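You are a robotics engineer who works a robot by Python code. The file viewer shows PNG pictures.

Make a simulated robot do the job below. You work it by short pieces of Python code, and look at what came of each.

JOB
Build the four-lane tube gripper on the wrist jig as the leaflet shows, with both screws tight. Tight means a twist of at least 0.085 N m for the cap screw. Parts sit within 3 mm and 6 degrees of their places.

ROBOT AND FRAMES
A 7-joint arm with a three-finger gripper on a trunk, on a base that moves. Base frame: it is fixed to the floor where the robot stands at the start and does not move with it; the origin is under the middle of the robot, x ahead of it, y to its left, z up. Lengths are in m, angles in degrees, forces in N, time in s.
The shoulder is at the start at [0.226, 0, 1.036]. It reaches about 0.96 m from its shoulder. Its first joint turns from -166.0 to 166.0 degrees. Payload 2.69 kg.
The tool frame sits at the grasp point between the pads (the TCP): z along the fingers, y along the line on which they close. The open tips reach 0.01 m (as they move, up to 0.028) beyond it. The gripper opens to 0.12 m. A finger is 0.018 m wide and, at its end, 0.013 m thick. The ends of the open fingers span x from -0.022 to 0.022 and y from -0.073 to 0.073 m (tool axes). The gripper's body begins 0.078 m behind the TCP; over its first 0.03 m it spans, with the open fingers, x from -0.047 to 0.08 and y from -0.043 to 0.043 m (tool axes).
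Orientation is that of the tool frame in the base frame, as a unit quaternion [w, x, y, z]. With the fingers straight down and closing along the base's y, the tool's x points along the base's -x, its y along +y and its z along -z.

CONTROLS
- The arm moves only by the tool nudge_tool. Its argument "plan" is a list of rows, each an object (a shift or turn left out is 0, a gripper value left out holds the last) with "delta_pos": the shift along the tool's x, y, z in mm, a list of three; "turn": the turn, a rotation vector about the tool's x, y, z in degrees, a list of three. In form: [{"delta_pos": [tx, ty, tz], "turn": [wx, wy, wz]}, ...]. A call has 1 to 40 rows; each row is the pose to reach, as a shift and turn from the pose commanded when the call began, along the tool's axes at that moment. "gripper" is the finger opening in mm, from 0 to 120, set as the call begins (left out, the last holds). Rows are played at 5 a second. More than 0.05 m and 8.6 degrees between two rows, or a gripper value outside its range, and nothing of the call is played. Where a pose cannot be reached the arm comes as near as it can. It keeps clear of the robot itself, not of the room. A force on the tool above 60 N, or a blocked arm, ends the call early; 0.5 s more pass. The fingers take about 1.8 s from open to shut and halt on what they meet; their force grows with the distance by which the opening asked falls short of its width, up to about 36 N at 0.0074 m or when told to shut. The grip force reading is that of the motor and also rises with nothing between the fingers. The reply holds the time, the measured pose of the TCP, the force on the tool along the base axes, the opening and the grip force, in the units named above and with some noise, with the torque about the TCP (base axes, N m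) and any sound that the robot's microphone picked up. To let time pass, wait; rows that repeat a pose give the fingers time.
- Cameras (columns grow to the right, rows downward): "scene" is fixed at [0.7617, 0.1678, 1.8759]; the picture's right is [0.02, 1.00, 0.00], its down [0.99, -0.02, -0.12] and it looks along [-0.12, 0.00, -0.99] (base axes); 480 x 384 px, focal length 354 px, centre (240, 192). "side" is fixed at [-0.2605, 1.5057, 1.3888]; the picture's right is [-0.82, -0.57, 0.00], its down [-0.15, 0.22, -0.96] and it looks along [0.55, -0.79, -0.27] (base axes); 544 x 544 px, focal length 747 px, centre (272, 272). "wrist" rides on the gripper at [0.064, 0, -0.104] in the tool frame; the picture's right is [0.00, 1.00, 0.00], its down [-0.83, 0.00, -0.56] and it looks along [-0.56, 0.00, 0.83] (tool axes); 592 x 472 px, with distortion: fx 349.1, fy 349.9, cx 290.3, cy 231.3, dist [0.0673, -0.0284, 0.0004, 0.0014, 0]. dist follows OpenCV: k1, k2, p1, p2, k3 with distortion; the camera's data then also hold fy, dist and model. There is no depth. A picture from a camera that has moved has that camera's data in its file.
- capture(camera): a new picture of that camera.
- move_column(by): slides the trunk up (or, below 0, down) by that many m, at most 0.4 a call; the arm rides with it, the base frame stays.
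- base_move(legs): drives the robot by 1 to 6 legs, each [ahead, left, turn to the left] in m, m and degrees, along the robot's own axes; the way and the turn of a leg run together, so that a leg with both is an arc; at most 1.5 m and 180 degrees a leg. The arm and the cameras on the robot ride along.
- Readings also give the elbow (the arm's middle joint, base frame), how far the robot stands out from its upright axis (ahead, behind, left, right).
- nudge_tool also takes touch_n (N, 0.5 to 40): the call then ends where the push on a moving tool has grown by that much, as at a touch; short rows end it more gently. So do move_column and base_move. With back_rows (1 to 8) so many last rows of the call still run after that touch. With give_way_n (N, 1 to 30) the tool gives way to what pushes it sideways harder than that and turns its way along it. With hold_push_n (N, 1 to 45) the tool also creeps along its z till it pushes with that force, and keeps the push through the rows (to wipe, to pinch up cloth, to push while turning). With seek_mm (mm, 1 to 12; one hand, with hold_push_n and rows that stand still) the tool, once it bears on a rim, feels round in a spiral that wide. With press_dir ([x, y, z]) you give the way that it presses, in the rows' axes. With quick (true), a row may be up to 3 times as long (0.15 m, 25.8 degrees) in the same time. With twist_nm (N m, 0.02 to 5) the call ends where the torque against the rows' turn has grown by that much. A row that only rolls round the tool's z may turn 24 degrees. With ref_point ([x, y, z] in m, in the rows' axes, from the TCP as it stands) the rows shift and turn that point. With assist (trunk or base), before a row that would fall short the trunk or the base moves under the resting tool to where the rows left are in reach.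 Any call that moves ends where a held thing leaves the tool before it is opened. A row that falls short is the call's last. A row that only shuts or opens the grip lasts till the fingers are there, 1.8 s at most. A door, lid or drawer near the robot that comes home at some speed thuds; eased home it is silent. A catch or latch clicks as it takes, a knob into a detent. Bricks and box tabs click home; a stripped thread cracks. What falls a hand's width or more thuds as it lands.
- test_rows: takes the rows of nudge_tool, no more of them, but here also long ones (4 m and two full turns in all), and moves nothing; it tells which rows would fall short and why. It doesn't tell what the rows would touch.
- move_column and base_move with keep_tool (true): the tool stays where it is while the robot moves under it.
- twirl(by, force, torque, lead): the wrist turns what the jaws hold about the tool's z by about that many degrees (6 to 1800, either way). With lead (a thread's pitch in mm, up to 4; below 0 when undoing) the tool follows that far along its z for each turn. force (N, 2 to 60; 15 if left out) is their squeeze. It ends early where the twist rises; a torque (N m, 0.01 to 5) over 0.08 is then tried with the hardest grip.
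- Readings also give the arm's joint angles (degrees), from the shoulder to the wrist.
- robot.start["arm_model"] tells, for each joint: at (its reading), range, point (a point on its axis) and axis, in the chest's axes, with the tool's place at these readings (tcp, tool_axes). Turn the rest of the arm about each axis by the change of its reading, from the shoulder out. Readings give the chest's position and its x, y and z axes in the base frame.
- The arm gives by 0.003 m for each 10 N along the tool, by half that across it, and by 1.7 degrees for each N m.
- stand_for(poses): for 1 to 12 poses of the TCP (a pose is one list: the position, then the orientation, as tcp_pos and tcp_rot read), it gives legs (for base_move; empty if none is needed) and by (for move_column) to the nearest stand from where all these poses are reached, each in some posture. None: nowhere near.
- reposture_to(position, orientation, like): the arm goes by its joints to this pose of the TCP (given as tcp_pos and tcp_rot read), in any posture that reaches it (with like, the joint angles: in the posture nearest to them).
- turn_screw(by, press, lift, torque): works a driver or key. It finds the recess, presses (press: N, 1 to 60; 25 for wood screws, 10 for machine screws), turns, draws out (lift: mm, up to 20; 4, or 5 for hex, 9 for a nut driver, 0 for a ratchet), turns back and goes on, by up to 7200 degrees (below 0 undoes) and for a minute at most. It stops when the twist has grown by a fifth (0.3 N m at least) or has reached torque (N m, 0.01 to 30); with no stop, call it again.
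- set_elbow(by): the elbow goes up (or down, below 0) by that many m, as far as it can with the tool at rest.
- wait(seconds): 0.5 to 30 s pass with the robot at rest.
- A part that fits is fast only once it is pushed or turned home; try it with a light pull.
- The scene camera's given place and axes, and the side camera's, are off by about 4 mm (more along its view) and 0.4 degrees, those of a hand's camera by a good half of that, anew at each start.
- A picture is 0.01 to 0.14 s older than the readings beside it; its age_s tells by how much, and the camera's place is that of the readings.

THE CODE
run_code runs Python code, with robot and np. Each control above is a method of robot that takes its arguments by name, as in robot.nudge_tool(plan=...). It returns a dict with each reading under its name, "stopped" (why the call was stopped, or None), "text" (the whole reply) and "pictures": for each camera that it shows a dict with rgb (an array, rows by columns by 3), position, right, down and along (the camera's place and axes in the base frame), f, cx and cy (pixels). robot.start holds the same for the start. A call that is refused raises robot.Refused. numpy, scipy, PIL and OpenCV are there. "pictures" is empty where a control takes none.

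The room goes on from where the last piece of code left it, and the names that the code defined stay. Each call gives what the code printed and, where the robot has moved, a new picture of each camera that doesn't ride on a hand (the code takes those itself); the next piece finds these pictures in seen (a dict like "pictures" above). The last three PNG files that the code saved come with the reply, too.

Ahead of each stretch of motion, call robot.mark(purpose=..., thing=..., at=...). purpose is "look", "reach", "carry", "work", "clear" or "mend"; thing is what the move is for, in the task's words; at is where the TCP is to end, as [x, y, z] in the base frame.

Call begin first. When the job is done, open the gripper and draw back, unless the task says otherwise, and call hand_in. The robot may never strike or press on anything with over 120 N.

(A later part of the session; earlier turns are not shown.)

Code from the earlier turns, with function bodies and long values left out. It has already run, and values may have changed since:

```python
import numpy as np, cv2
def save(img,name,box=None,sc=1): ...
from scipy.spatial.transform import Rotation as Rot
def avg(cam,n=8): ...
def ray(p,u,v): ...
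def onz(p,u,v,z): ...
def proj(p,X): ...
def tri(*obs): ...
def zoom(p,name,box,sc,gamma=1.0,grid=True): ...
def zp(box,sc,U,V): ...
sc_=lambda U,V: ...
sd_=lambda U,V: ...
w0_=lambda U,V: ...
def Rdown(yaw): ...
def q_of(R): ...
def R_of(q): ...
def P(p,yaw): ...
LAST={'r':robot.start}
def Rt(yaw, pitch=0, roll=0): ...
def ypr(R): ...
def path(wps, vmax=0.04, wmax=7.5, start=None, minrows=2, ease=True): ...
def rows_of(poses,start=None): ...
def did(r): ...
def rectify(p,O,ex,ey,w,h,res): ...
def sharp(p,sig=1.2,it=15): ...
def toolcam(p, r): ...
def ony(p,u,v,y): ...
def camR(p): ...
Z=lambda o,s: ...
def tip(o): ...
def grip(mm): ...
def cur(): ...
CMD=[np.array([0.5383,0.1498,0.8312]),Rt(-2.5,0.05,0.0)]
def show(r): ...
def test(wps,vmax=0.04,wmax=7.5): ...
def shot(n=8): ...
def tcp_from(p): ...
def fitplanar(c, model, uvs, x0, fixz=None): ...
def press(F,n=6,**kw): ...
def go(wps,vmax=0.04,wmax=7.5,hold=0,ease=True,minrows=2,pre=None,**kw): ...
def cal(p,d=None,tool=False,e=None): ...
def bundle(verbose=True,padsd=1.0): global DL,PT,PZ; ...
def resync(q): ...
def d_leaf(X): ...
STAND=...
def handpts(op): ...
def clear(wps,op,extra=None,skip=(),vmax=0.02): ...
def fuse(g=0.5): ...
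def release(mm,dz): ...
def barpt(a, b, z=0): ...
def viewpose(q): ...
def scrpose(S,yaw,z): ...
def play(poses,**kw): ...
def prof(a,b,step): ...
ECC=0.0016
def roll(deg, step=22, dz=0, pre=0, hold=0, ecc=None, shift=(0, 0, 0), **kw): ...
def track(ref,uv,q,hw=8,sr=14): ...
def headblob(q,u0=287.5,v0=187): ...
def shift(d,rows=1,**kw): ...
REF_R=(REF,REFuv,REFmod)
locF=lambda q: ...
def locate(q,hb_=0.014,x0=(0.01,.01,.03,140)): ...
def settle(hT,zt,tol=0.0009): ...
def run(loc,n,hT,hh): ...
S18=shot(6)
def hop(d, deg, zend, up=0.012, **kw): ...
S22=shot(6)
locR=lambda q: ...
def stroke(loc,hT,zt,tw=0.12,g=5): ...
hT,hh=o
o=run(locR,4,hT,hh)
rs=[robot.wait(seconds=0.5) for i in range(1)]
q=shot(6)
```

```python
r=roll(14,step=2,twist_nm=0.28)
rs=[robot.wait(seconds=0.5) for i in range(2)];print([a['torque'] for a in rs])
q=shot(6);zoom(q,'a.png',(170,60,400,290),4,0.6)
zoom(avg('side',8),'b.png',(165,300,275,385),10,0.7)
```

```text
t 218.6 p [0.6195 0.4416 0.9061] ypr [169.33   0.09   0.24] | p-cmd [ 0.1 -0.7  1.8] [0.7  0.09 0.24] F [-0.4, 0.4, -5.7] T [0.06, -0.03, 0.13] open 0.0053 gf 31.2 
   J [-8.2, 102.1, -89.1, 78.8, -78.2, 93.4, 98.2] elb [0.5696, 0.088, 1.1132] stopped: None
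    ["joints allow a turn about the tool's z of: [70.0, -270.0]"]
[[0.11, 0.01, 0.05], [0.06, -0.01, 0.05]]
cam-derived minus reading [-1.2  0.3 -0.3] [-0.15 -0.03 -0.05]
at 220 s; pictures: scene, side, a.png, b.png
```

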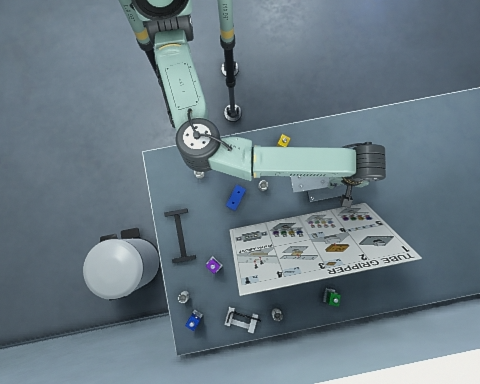

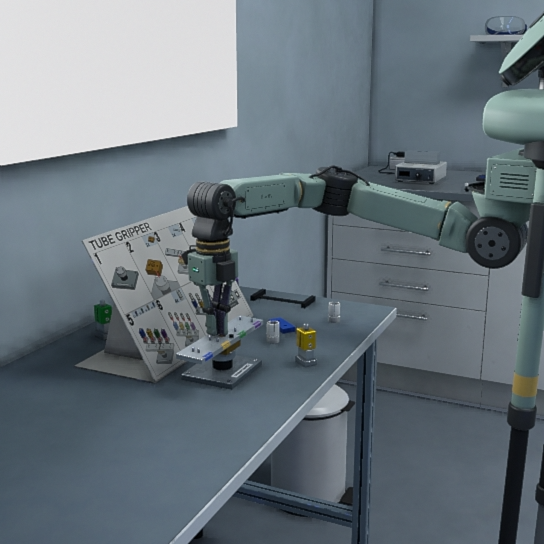

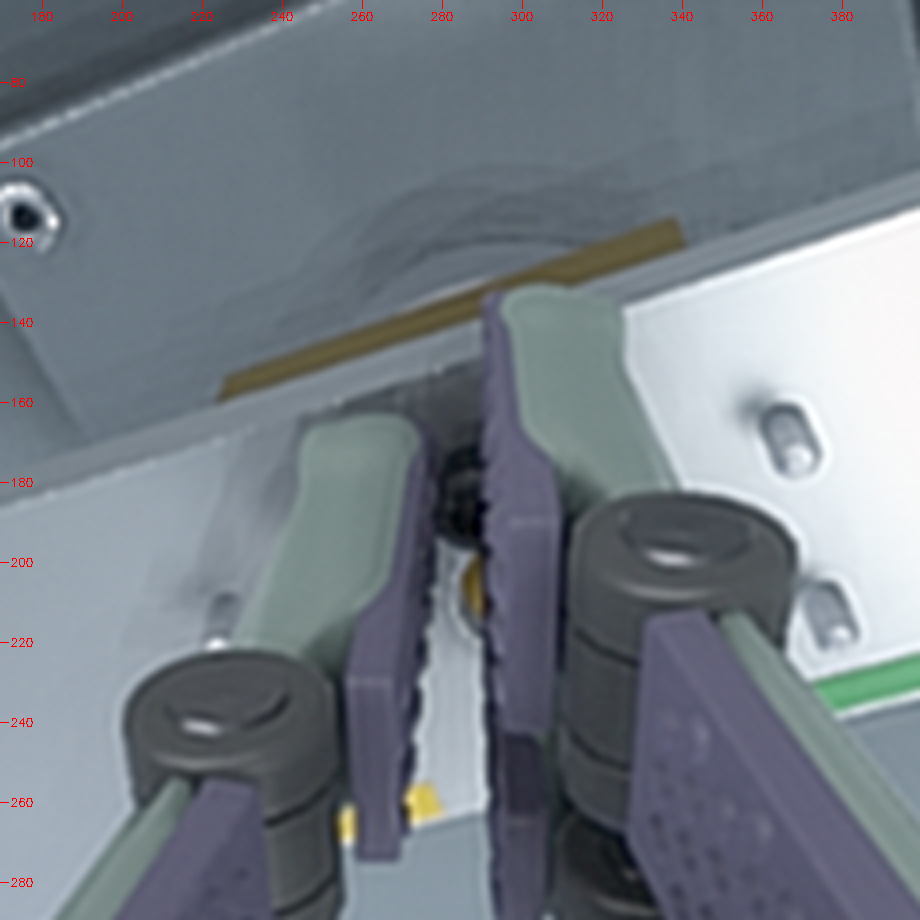

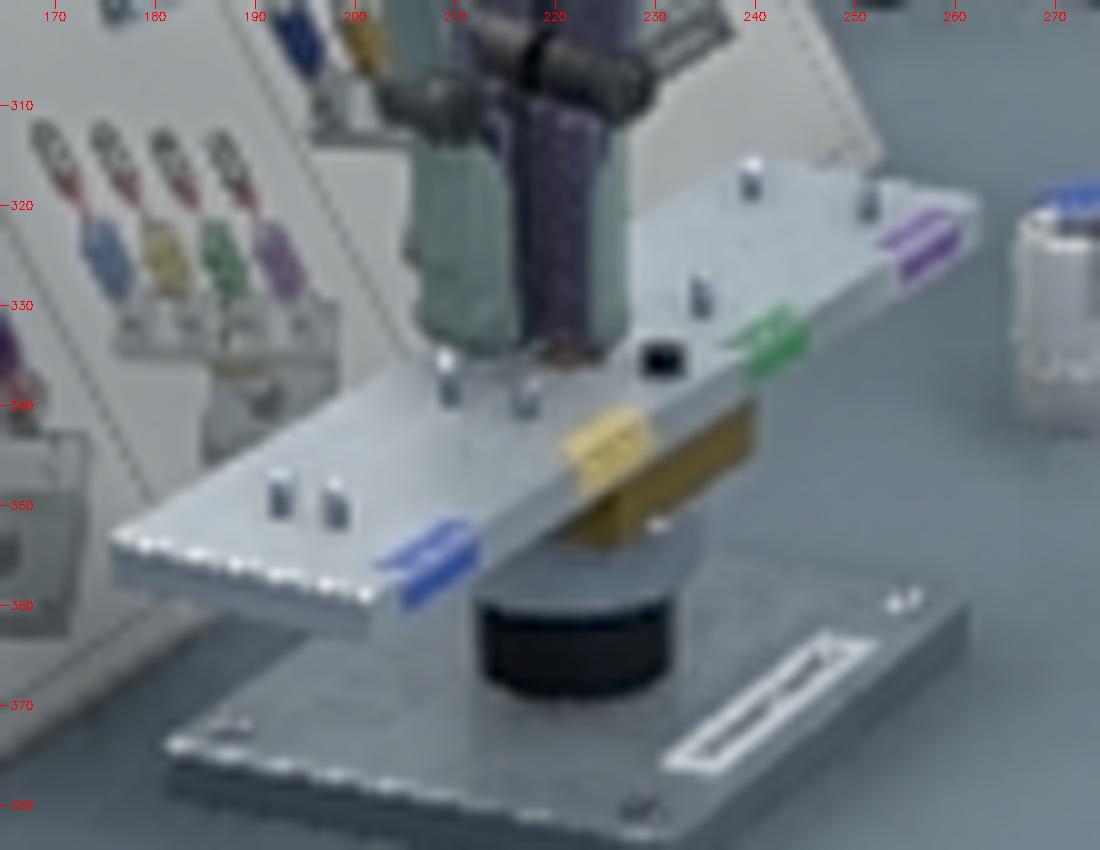

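```python
r=roll(24,step=3,pre=2,shift=(0,0,0.004),gripper=3.5,twist_nm=0.2)
q=shot(6);zoom(q,'a.png',(170,60,400,290),4,0.6)
zoom(avg('side',8),'b.png',(165,300,275,385),10,0.7)
```

```text
t 223.8 p [0.6205 0.4421 0.9054] ypr [145.09  -0.36   0.01] | p-cmd [0.5 0.1 5.1] [ 0.45 -0.36  0.01] F [3.6, 1.4, 0.8] T [0.02, -0.05, 0.17] open 0.0056 gf 31.0 
   J [-8.3, 103.2, -90.7, 78.9, -77.1, 92.1, 122.2] elb [0.5668, 0.0847, 1.1193] stopped: None
    ["joints allow a turn about the tool's z of: [50.0, -290.0]"]
cam-derived minus reading [-1.4  0.4 -0.3] [ 0.08 -0.12  0.07]
at 224 s; pictures: scene, side, a.png, b.png
```

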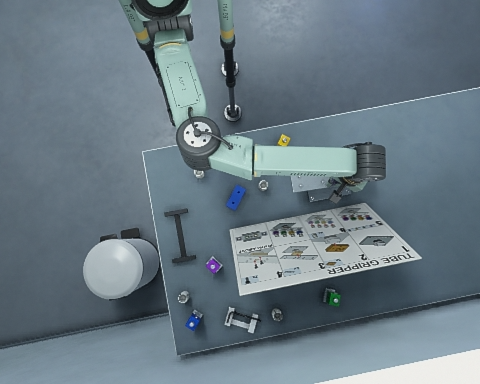

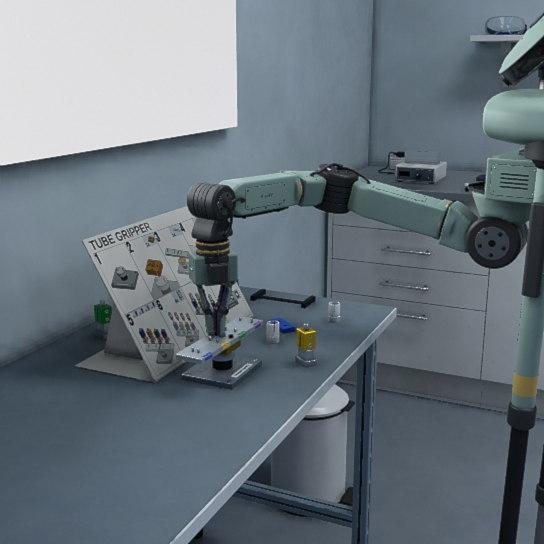

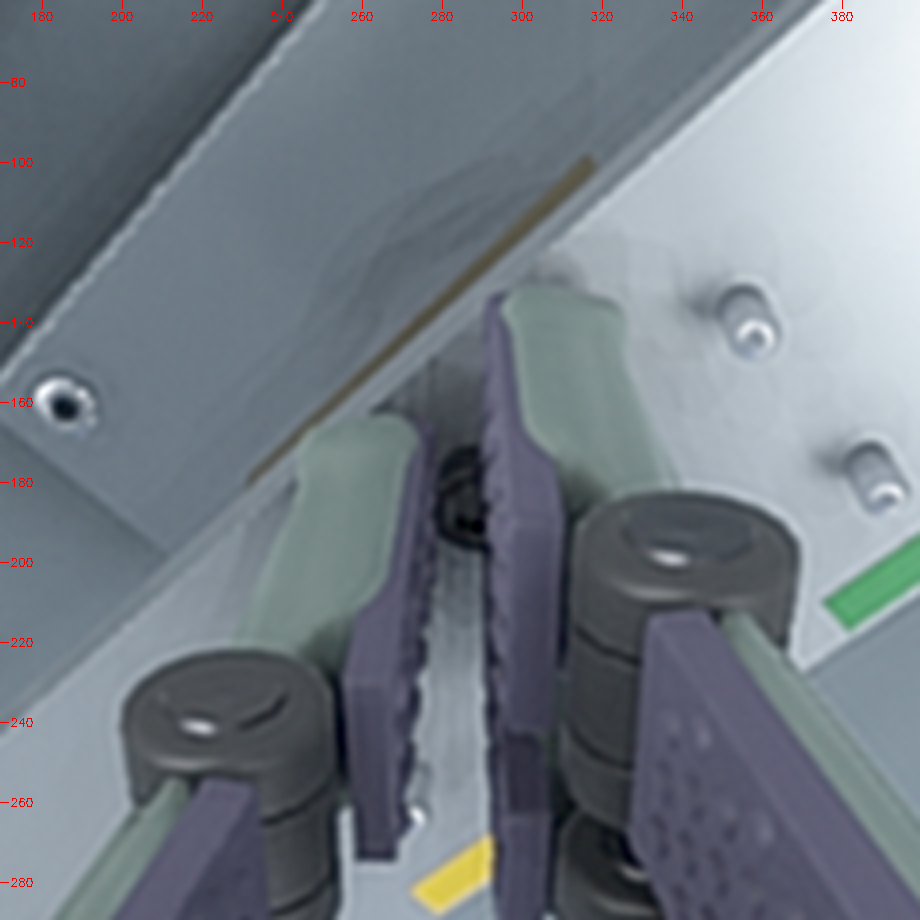

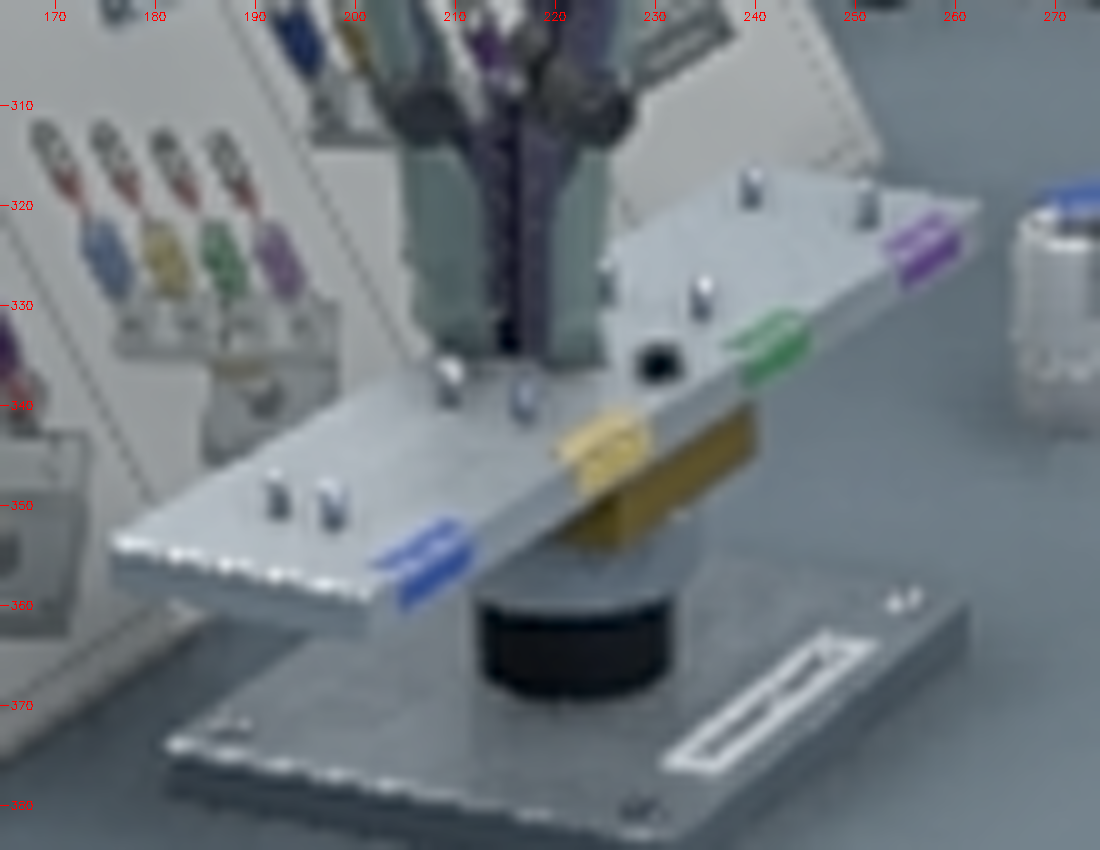

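```python
r=roll(-2.4,step=3,pre=1,shift=CMD[1].T@np.array([0.0005,0.0002,0.002]))
SD6=avg('side',8);zoom(SD6,'b.png',(165,300,275,385),10,0.7)
robot.mark(purpose='clear',thing='cap screw',at=[0.62,0.441,0.93])
r=grip(18)
S23=shot(6);zoom(S23,'a.png',(170,60,400,290),5,0.6)
zoom(avg('side',8),'c.png',(165,300,275,385),10,0.7)
```

```text
t 224.7 p [0.6195 0.4412 0.9041] ypr [146.87  -0.43   0.23] | p-cmd [-0.9 -1.1  1.8] [-0.17 -0.43  0.23] F [-0.4, -1.1, -5.0] T [-0.01, -0.04, 0.04] open 0.0056 gf 30.8 
   J [-8.5, 103.2, -90.7, 78.6, -77.1, 92.4, 120.4] elb [0.5669, 0.0882, 1.1209] stopped: None
    ["joints allow a turn about the tool's z of: [50.0, -290.0]"]
t 226.3 p [0.6198 0.4412 0.9102] ypr [146.9   -0.32   0.26] | p-cmd [-0.6 -1.1  7.9] [-0.14 -0.32  0.26] F [-1.0, 1.5, -0.5] T [-0.02, 0.0, 0.06] open 0.0181 gf 0.1 
   J [-8.5, 103.6, -90.4, 78.3, -76.8, 92.7, 120.2] elb [0.5686, 0.0857, 1.1224] stopped: None
    ['mean force: [-0.02, -0.1, 0.03]', "joints allow a turn about the tool's z of: [50.0, -290.0]"]
cam-derived minus reading [-2.   0.6 -0.5] [ 0.07 -0.04  0.07]
at 226 s; pictures: scene, side, b.png, a.png, c.png
```

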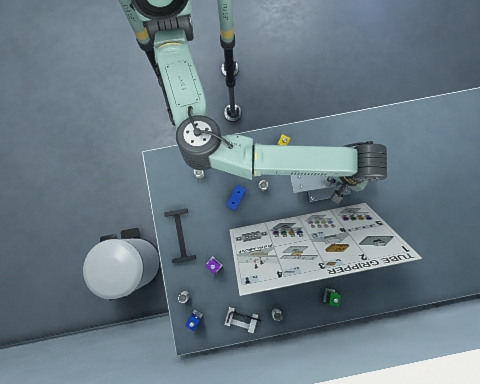

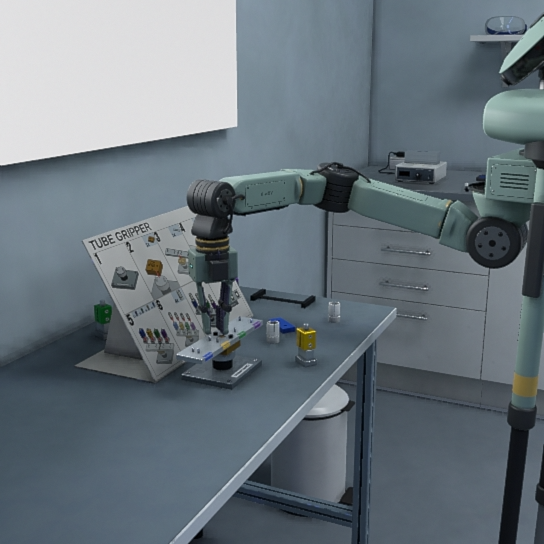

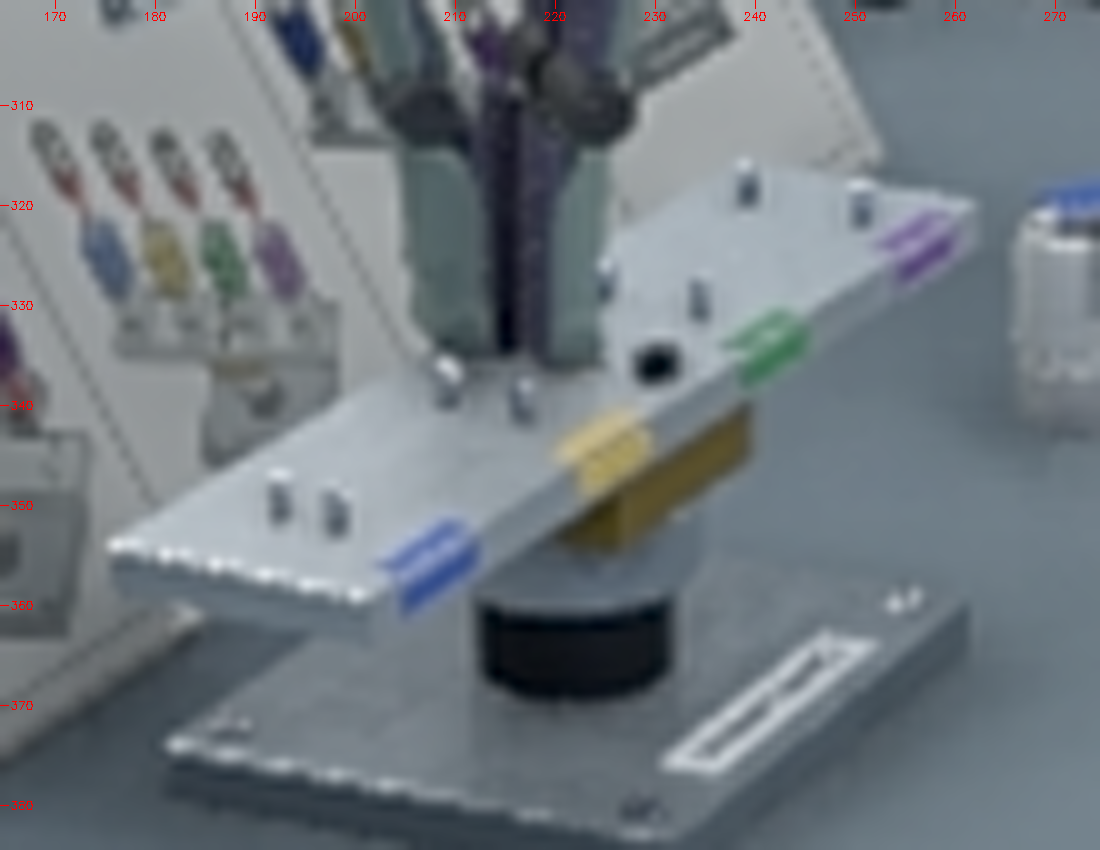

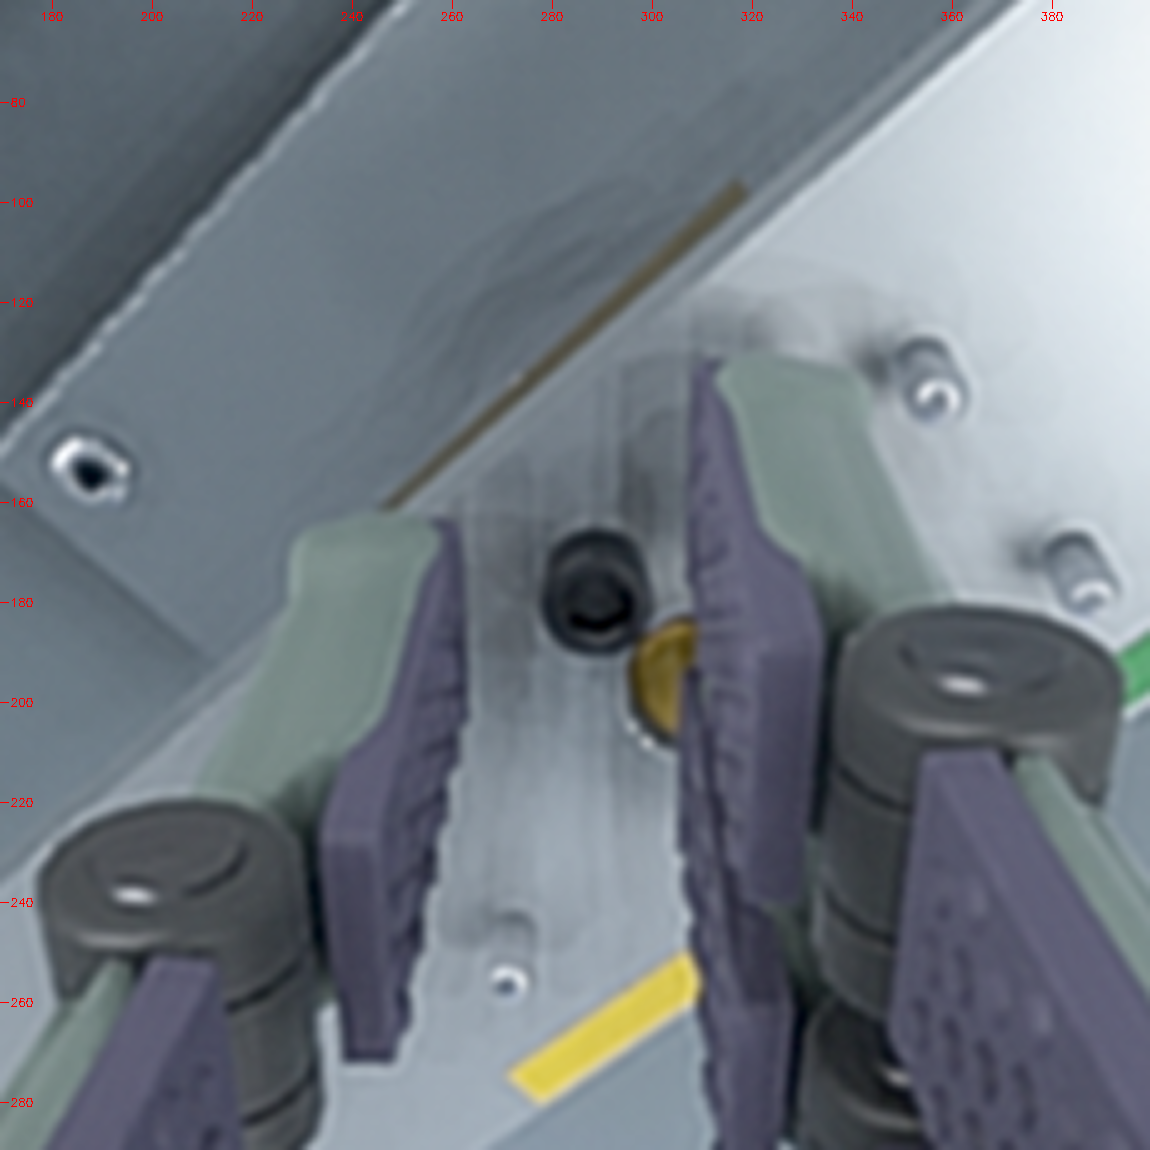

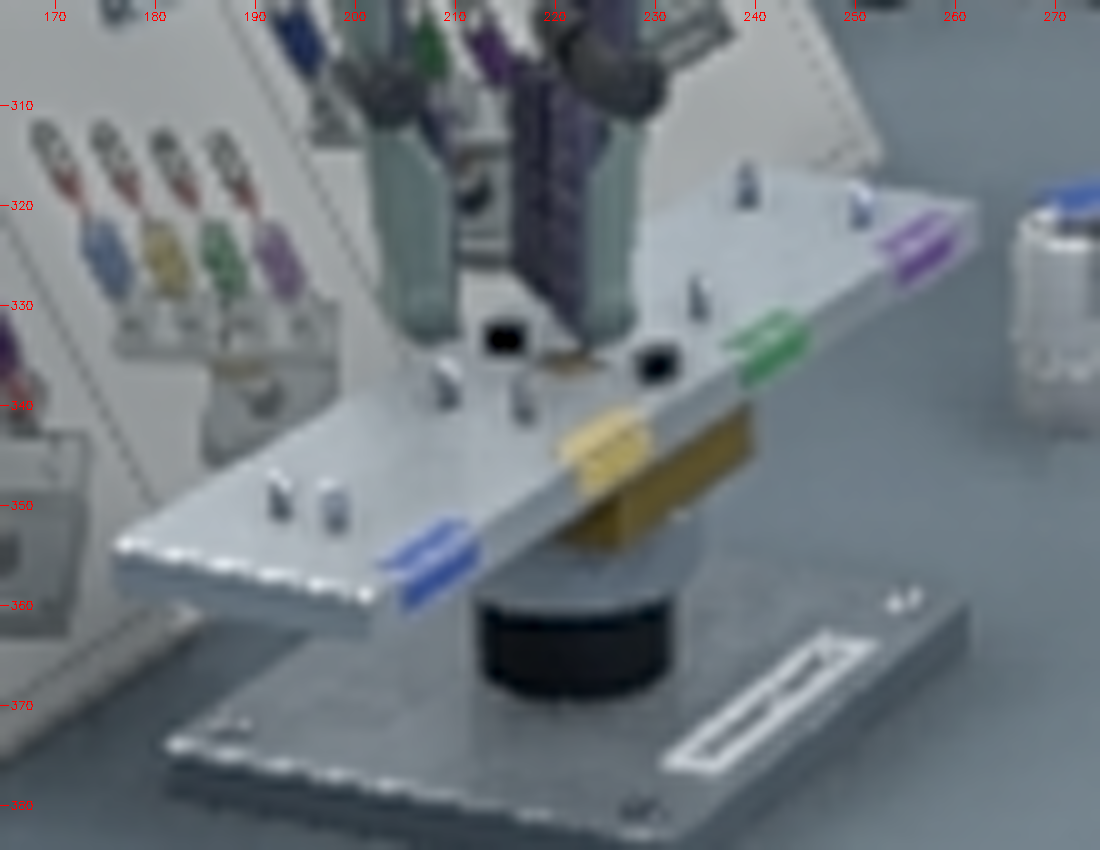

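```python
CMD[:]=[cur()[0]+[-0.001,0.0003,0],CMD[1]];fuse(0.5)
zoom(S18,'b.png',(250,290,340,400),8,0.8)
w=[(CMD[0]+[-0.005,-0.005,0.025],-213),((0.55,0.36,0.95),-210),((0.499,0.304,0.935),-207)]
clear(w,0.05,skip=())
if test(w):
    robot.mark(purpose='reach',thing='yellow unit',at=[0.499,0.304,0.878])
    r=go(w,gripper=50)
    fuse()
    Y1=shot()
    zoom(Y1,'a.png',(180,40,400,280),5,0.8)
```

```text
fused by [-0.  -0.  -0.1] -> [0.6188 0.4415 0.9101] [147.01  -0.08   0.08]
{'leaf': 0.077, 'zmin': 0.89, 'yellow': 0.027}
8 rows: every row is in reach
t 229.1 p [0.5011 0.3037 0.9311] ypr [152.82   0.06   0.25] | p-cmd [ 2.1 -0.3 -3.9] [-0.18  0.06  0.25] F [-0.1, 0.7, 0.1] T [0.0, -0.01, -0.01] open 0.0502 gf 0.1 
   J [14.4, 107.1, -79.5, 118.2, -69.8, 90.9, 132.6] elb [0.5684, -0.0511, 1.1487] stopped: None
    ["joints allow a turn about the tool's z of: [40.0, -310.0]"]
fused by [ 0.7  0.  -3.4] -> [0.4997 0.304  0.9316] [152.98   0.02   0.05]
cam-derived minus reading [-1.5  0.7  0.2] [ 0.17  0.02 -0.1 ]
at 229 s; pictures: scene, side, b.png, a.png
```

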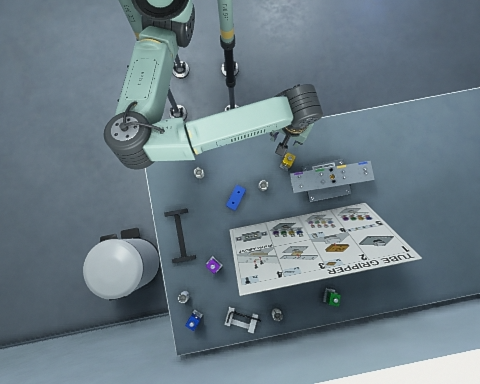

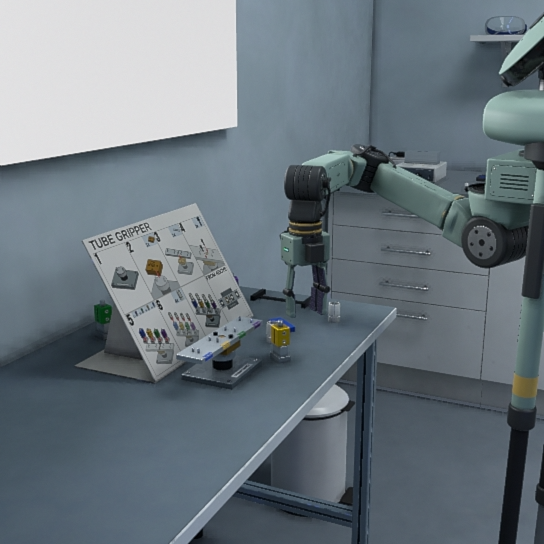

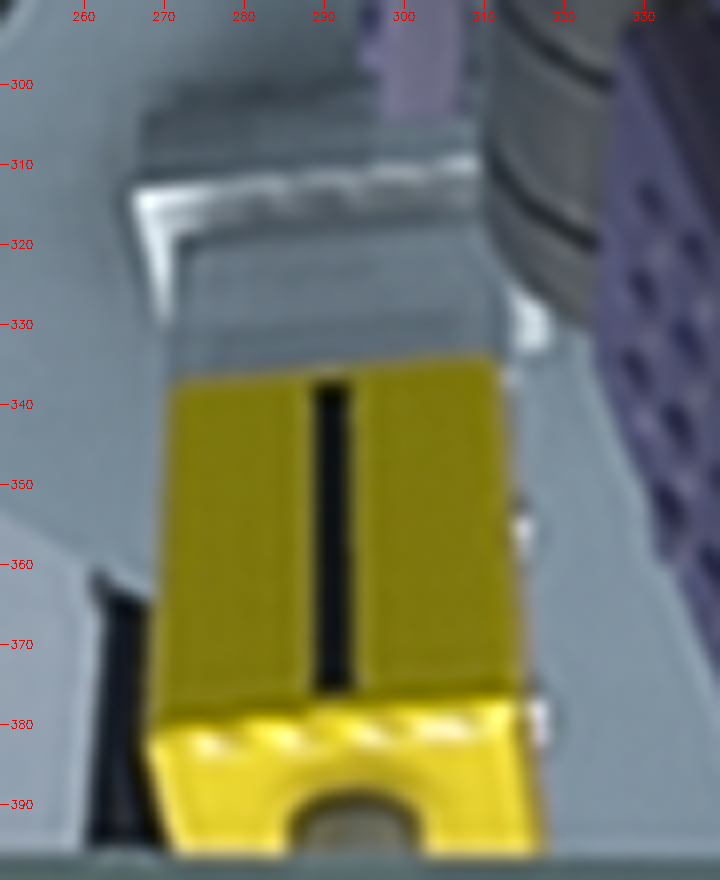

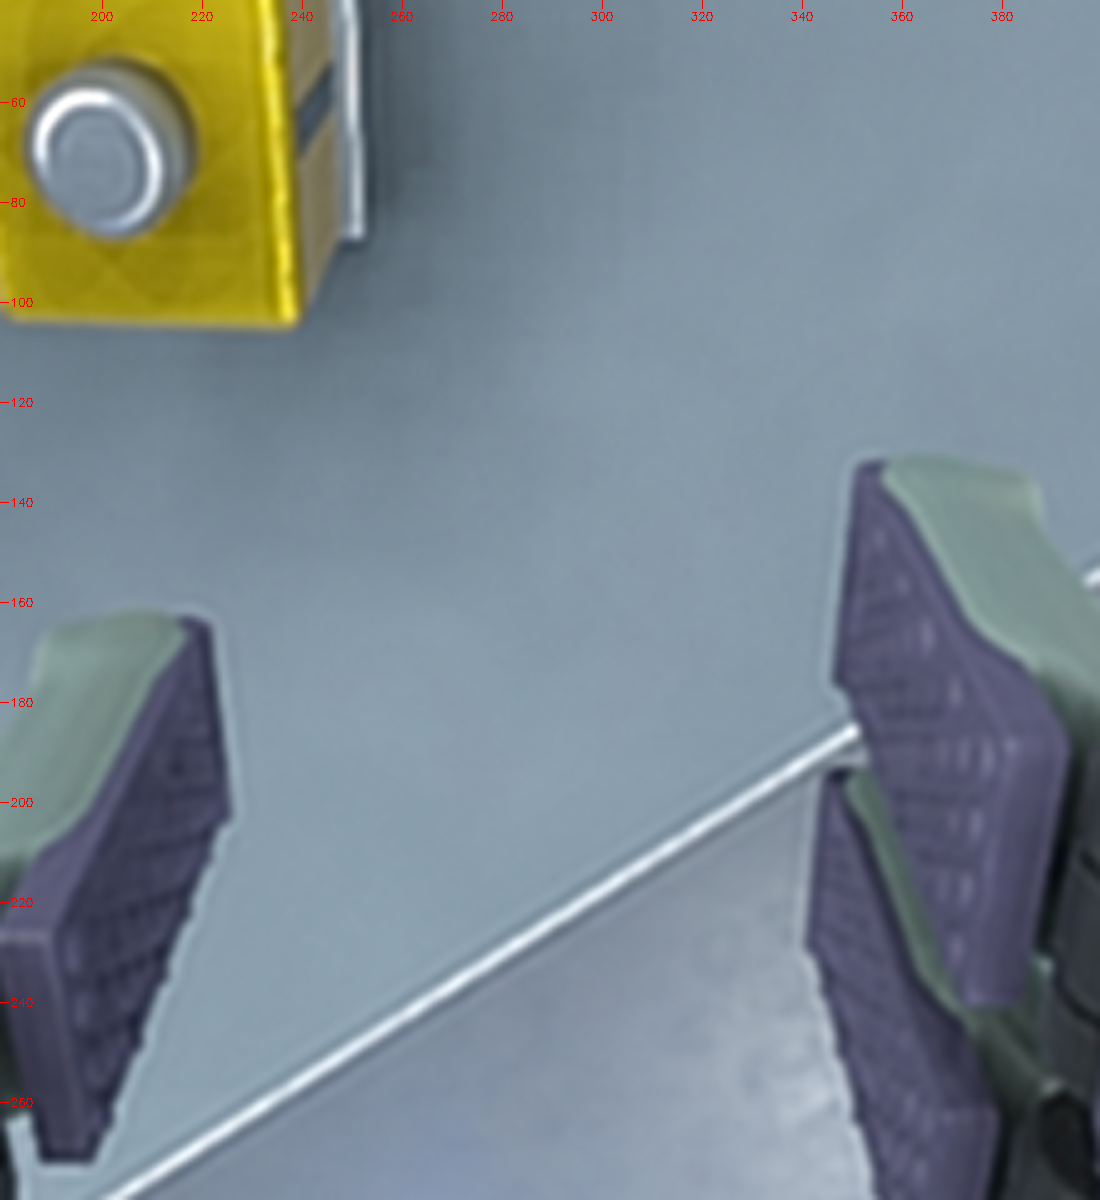

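```python
SC3=avg('scene',8);SD7=avg('side',8)
a=zoom(SC3,'a.png',(130,120,390,370),4.6)
zoom(SD7,'b.png',(160,270,410,400),6,0.7)
zoom(Y1,'c.png',(120,0,320,200),6,0.8)
```

```text
at 229 s; pictures: a.png, b.png, c.png
```

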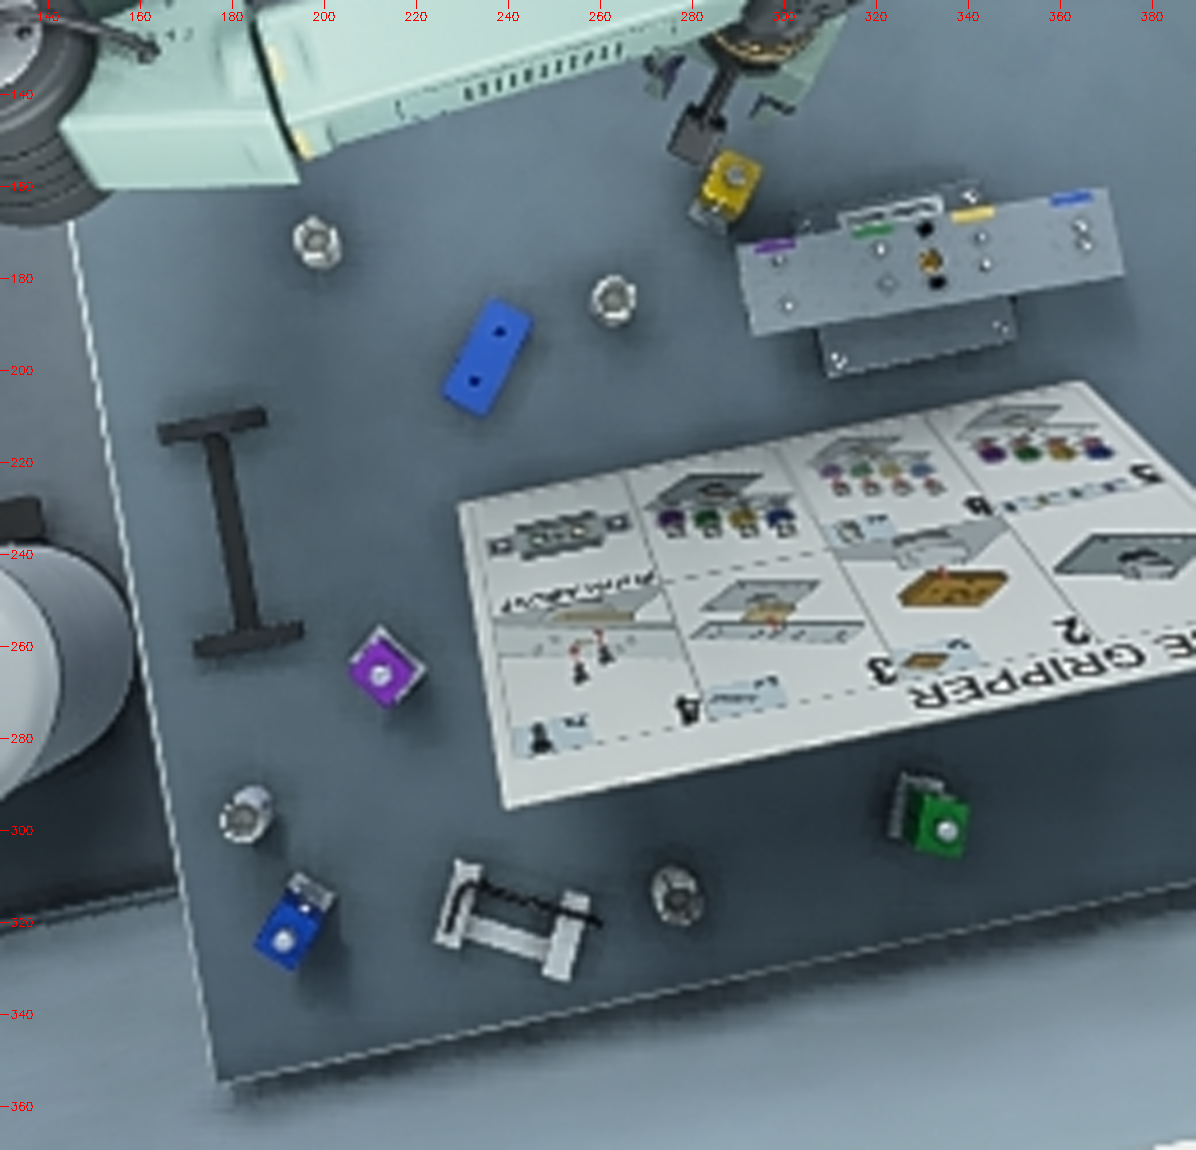

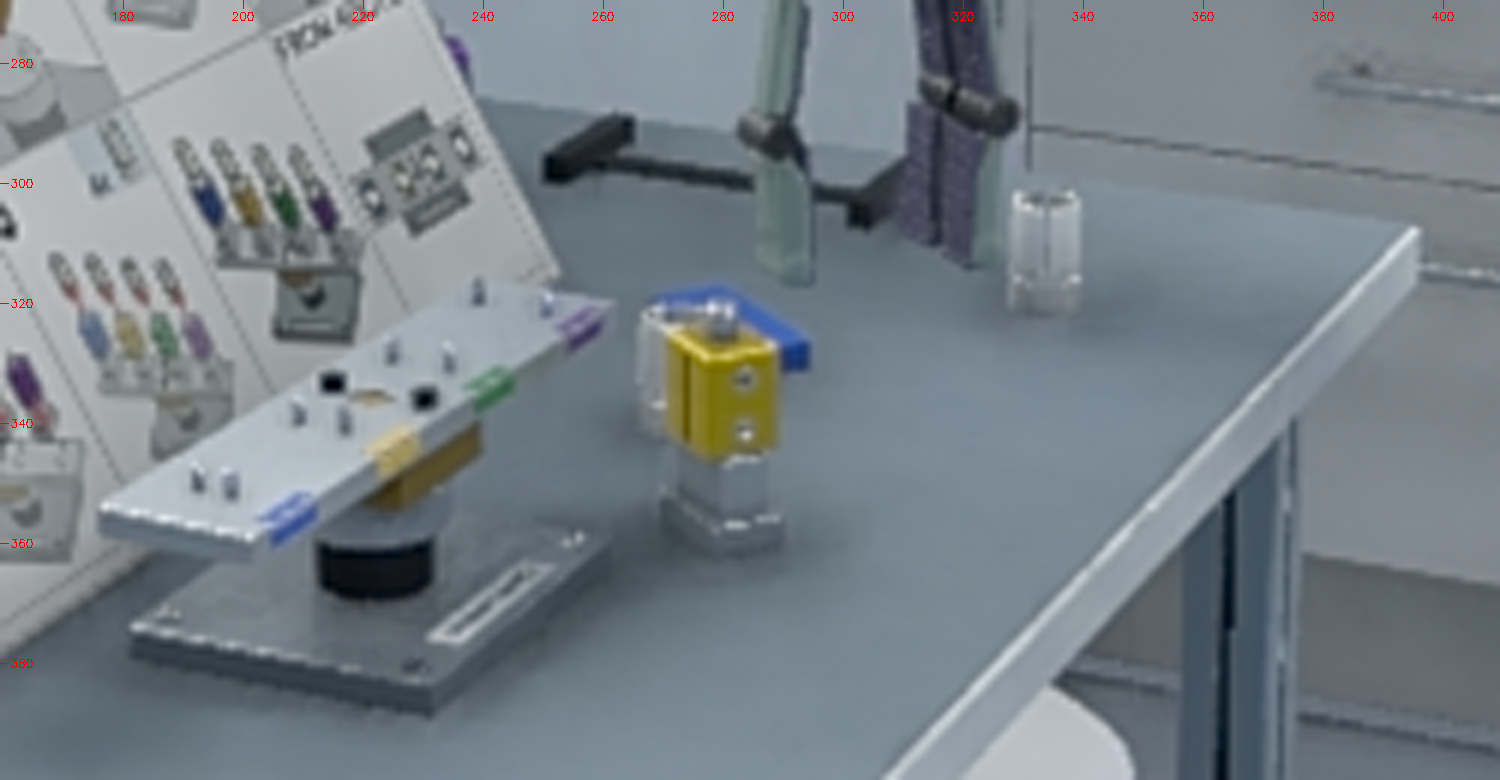

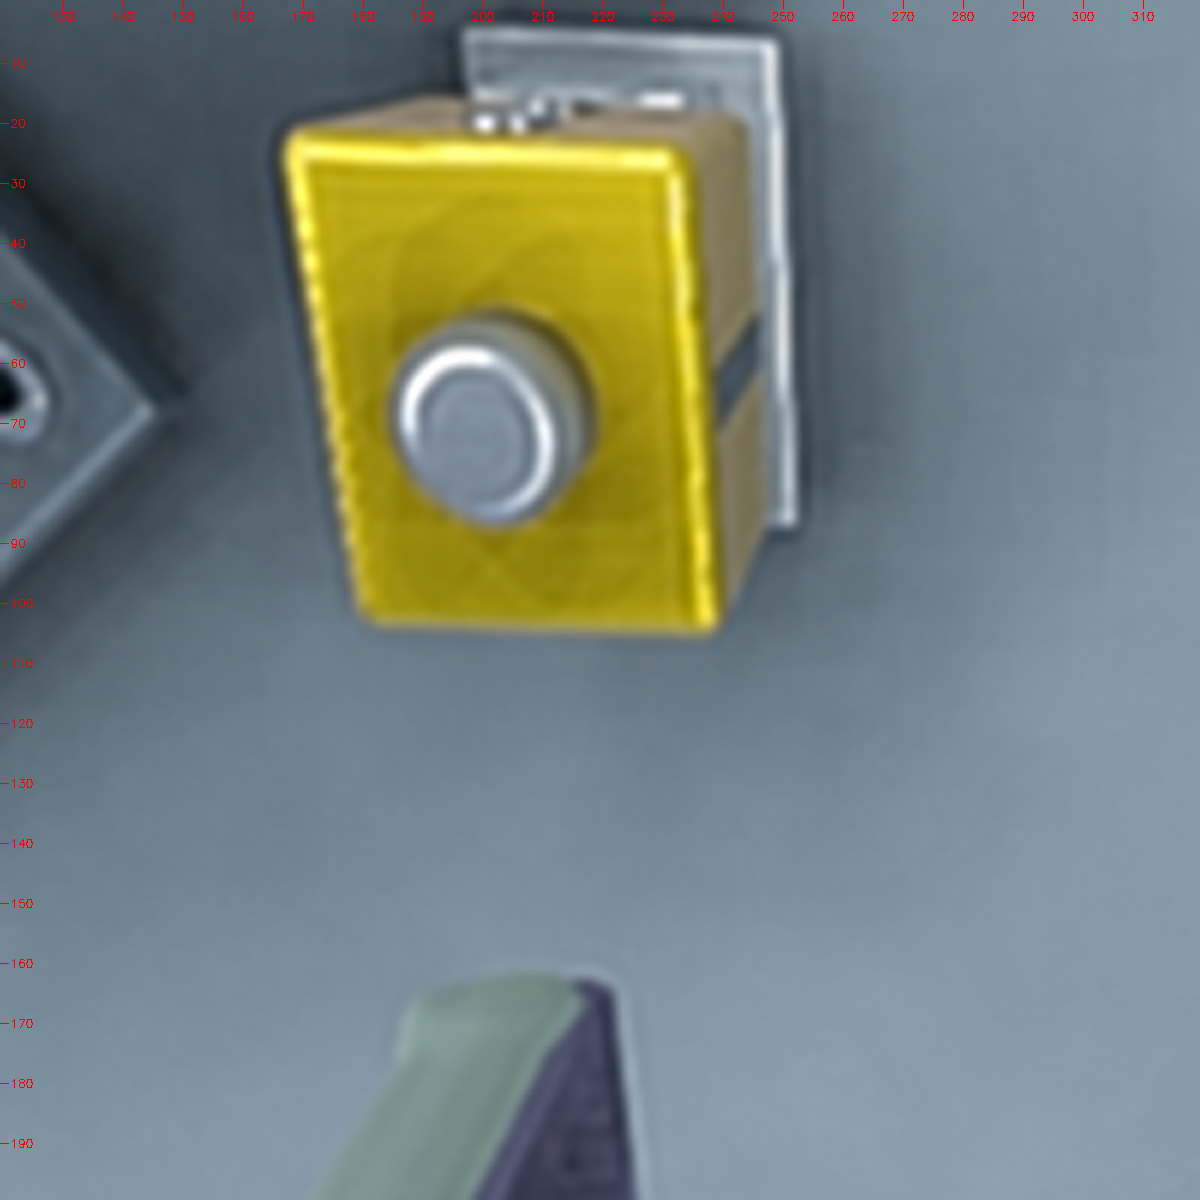

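```python
zY=Z((120,0),6);c=cal(Y1)
print(tri((c,*zY(476,432)),(SD7,*zp((160,270),6,720,305)),(SC3,*zp((130,120),4.6,736,175))))
for z in (0.873,0.875,0.877):
    C=np.array([onz(c,*zY(*u),z) for u in [(281,125),(688,144),(721,635),(360,622)]]);print(z,C.mean(0),np.linalg.norm(C-np.roll(C,1,0),axis=1),np.degrees(np.arctan2(*(C[0]+C[1]-C[2]-C[3])[1::-1])))
for z in (0.882,0.885): print(onz(c,*zY(476,432),z))
F_=np.array([onz(c,*zY(*u),0.811) for u in [(464,28),(779,38),(799,526)]]);print(F_,np.linalg.norm(np.diff(F_,axis=0),axis=1),(F_[0]+F_[2])/2,np.degrees(np.arctan2(*(F_[1]-F_[2])[1::-1])))
```

```text
(array([0.5512, 0.3158, 0.8853]), [1.2, 2.8, 2.5])
0.873 [0.5502 0.3162 0.873 ] [0.031  0.0266 0.0309 0.0267] -27.666294587305043
0.875 [0.5503 0.3157 0.875 ] [0.0306 0.0262 0.0305 0.0264] -27.666294587305156
0.877 [0.5504 0.3152 0.877 ] [0.0302 0.0259 0.0301 0.0261] -27.66629458730512
[0.55   0.3174 0.882 ]
[0.5501 0.3165 0.885 ]
[[0.5741 0.3198 0.811 ]
 [0.5611 0.2951 0.811 ]
 [0.5256 0.3138 0.811 ]] [0.0278 0.0401] [0.5498 0.3168 0.811 ] -27.736721870562373
at 229 s; pictures: none, as the robot has not moved
```

```python
STAND['yellow']=(0.55,0.316,0.886)
robot.mark(purpose='reach',thing='yellow unit',at=[0.550,0.316,0.8805])
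r=go([((0.540,0.3135,0.928),-207.5),((0.550,0.316,0.908),-207.7),((0.550,0.316,0.8805),-207.7)],vmax=0.02,gripper=44)
Y2=shot()
zoom(Y2,'a.png',(190,90,390,290),5.5,0.8)
```

```text
t 230.9 p [0.5526 0.3156 0.8795] ypr [152.46  -0.14   0.08] | p-cmd [ 2.6 -0.4 -1. ] [ 0.16 -0.14  0.08] F [-0.5, -0.5, 0.7] T [0.02, 0.01, 0.01] open 0.044 gf 0.0 
   J [13.0, 103.5, -87.1, 112.1, -76.6, 87.8, 126.7] elb [0.574, -0.0433, 1.1239] stopped: None
    ["joints allow a turn about the tool's z of: [50.0, -300.0]"]
cam-derived minus reading [-2.8 -0.1  1. ] [ 0.08 -0.09 -0.  ]
at 231 s; pictures: scene, side, a.png
```

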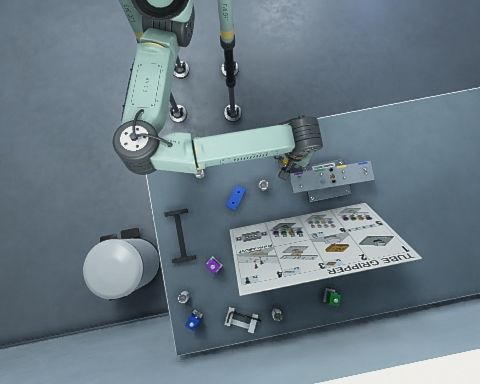

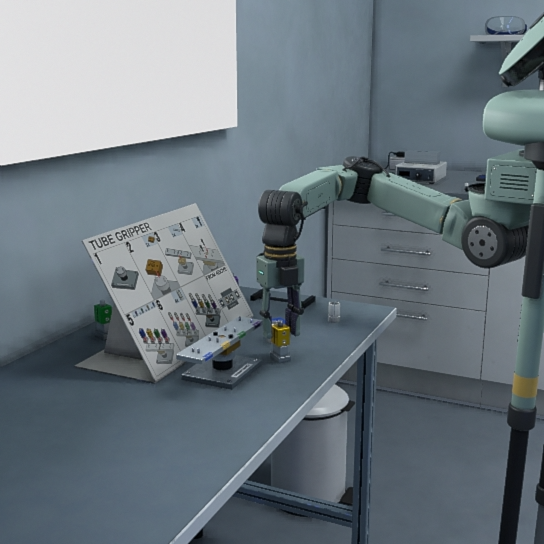

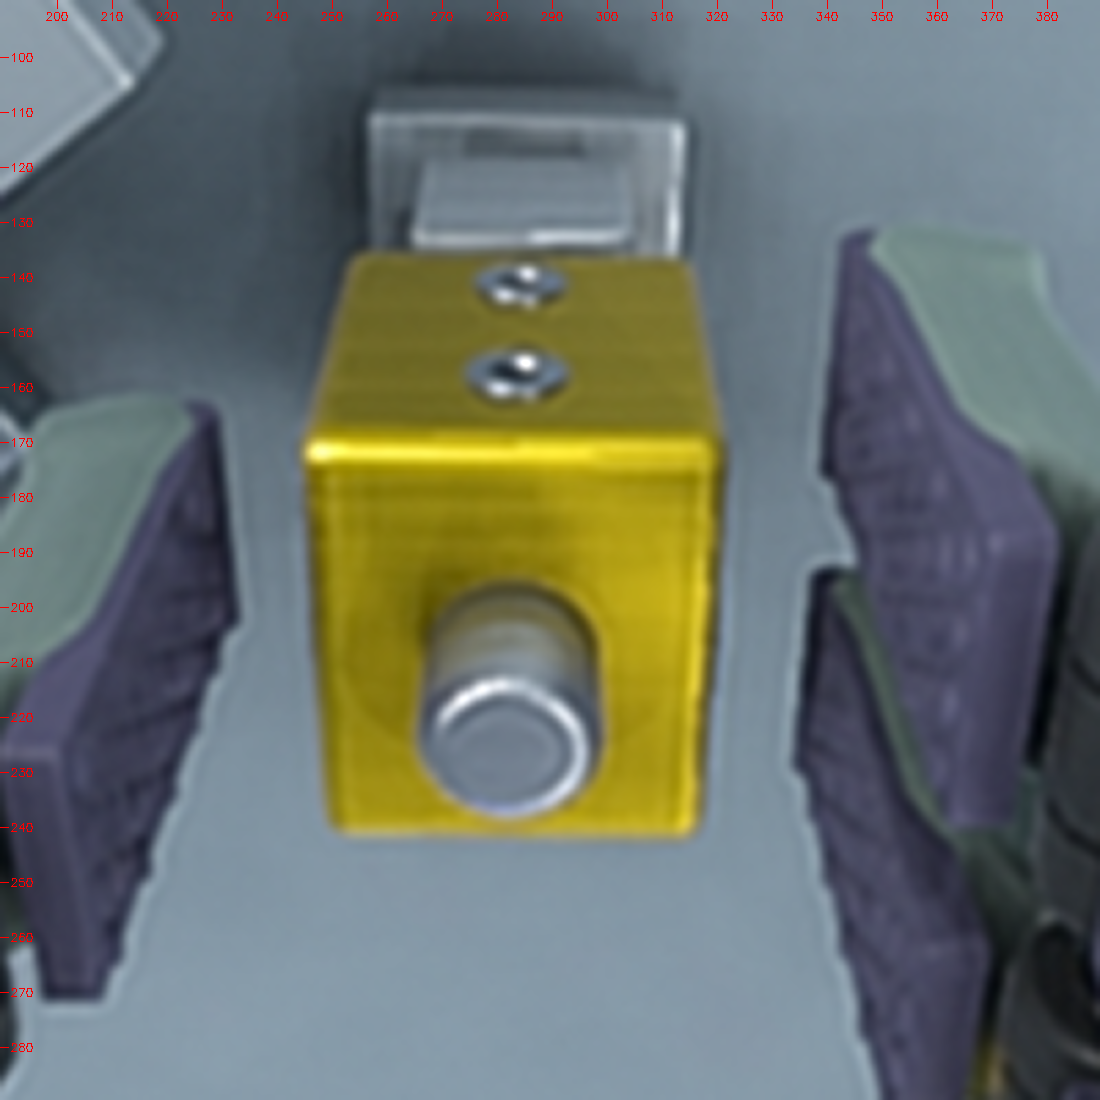

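```python
zU=Z((190,90),5.5)
c1_,c2_=cal(Y1),cal(Y2)
for nm,a,b in [('topNL',(281,125),(303,443)),('topNR',(688,144),(724,441)),('topFR',(721,635),(701,838)),('topFL',(360,622),(330,835)),('pin',(476,432),(510,751)),('footL',(464,28),(369,116)),('footR',(779,38),(686,121))]:
    print(nm,tri((c1_,*zY(*a)),(c2_,*zU(*b))))
r=grip(17)
Y3=shot()
zoom(Y3,'a.png',(215,95,355,255),7,0.8)
```

```text
topNL (array([0.5702, 0.3206, 0.8733]), [0.0, 0.0])
topNR (array([0.5576, 0.2975, 0.8717]), [0.1, 0.1])
topFR (array([0.5299, 0.3119, 0.8711]), [0.2, 0.2])
topFL (array([0.5427, 0.3356, 0.8715]), [0.2, 0.2])
pin (array([0.5501, 0.3166, 0.884 ]), [0.2, 0.2])
footL (array([0.5739, 0.3193, 0.8131]), [0.0, 0.0])
footR (array([0.5611, 0.2949, 0.8135]), [0.0, 0.0])
t 231.9 p [0.5526 0.3156 0.8795] ypr [152.46  -0.14   0.08] | p-cmd [ 2.6 -0.4 -1. ] [ 0.16 -0.14  0.08] F [-0.2, -1.1, -0.2] T [0.0, -0.01, -0.02] open 0.028 gf 35.8 
   J [13.0, 103.4, -87.1, 112.1, -76.6, 87.8, 126.7] elb [0.574, -0.0433, 1.1239] stopped: None
    ['mean force: [0.17, 0.05, -0.11]', "joints allow a turn about the tool's z of: [50.0, -300.0]"]
cam-derived minus reading [-2.8 -0.1  1.1] [ 0.08 -0.08  0.01]
at 232 s; pictures: scene, side, a.png
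```

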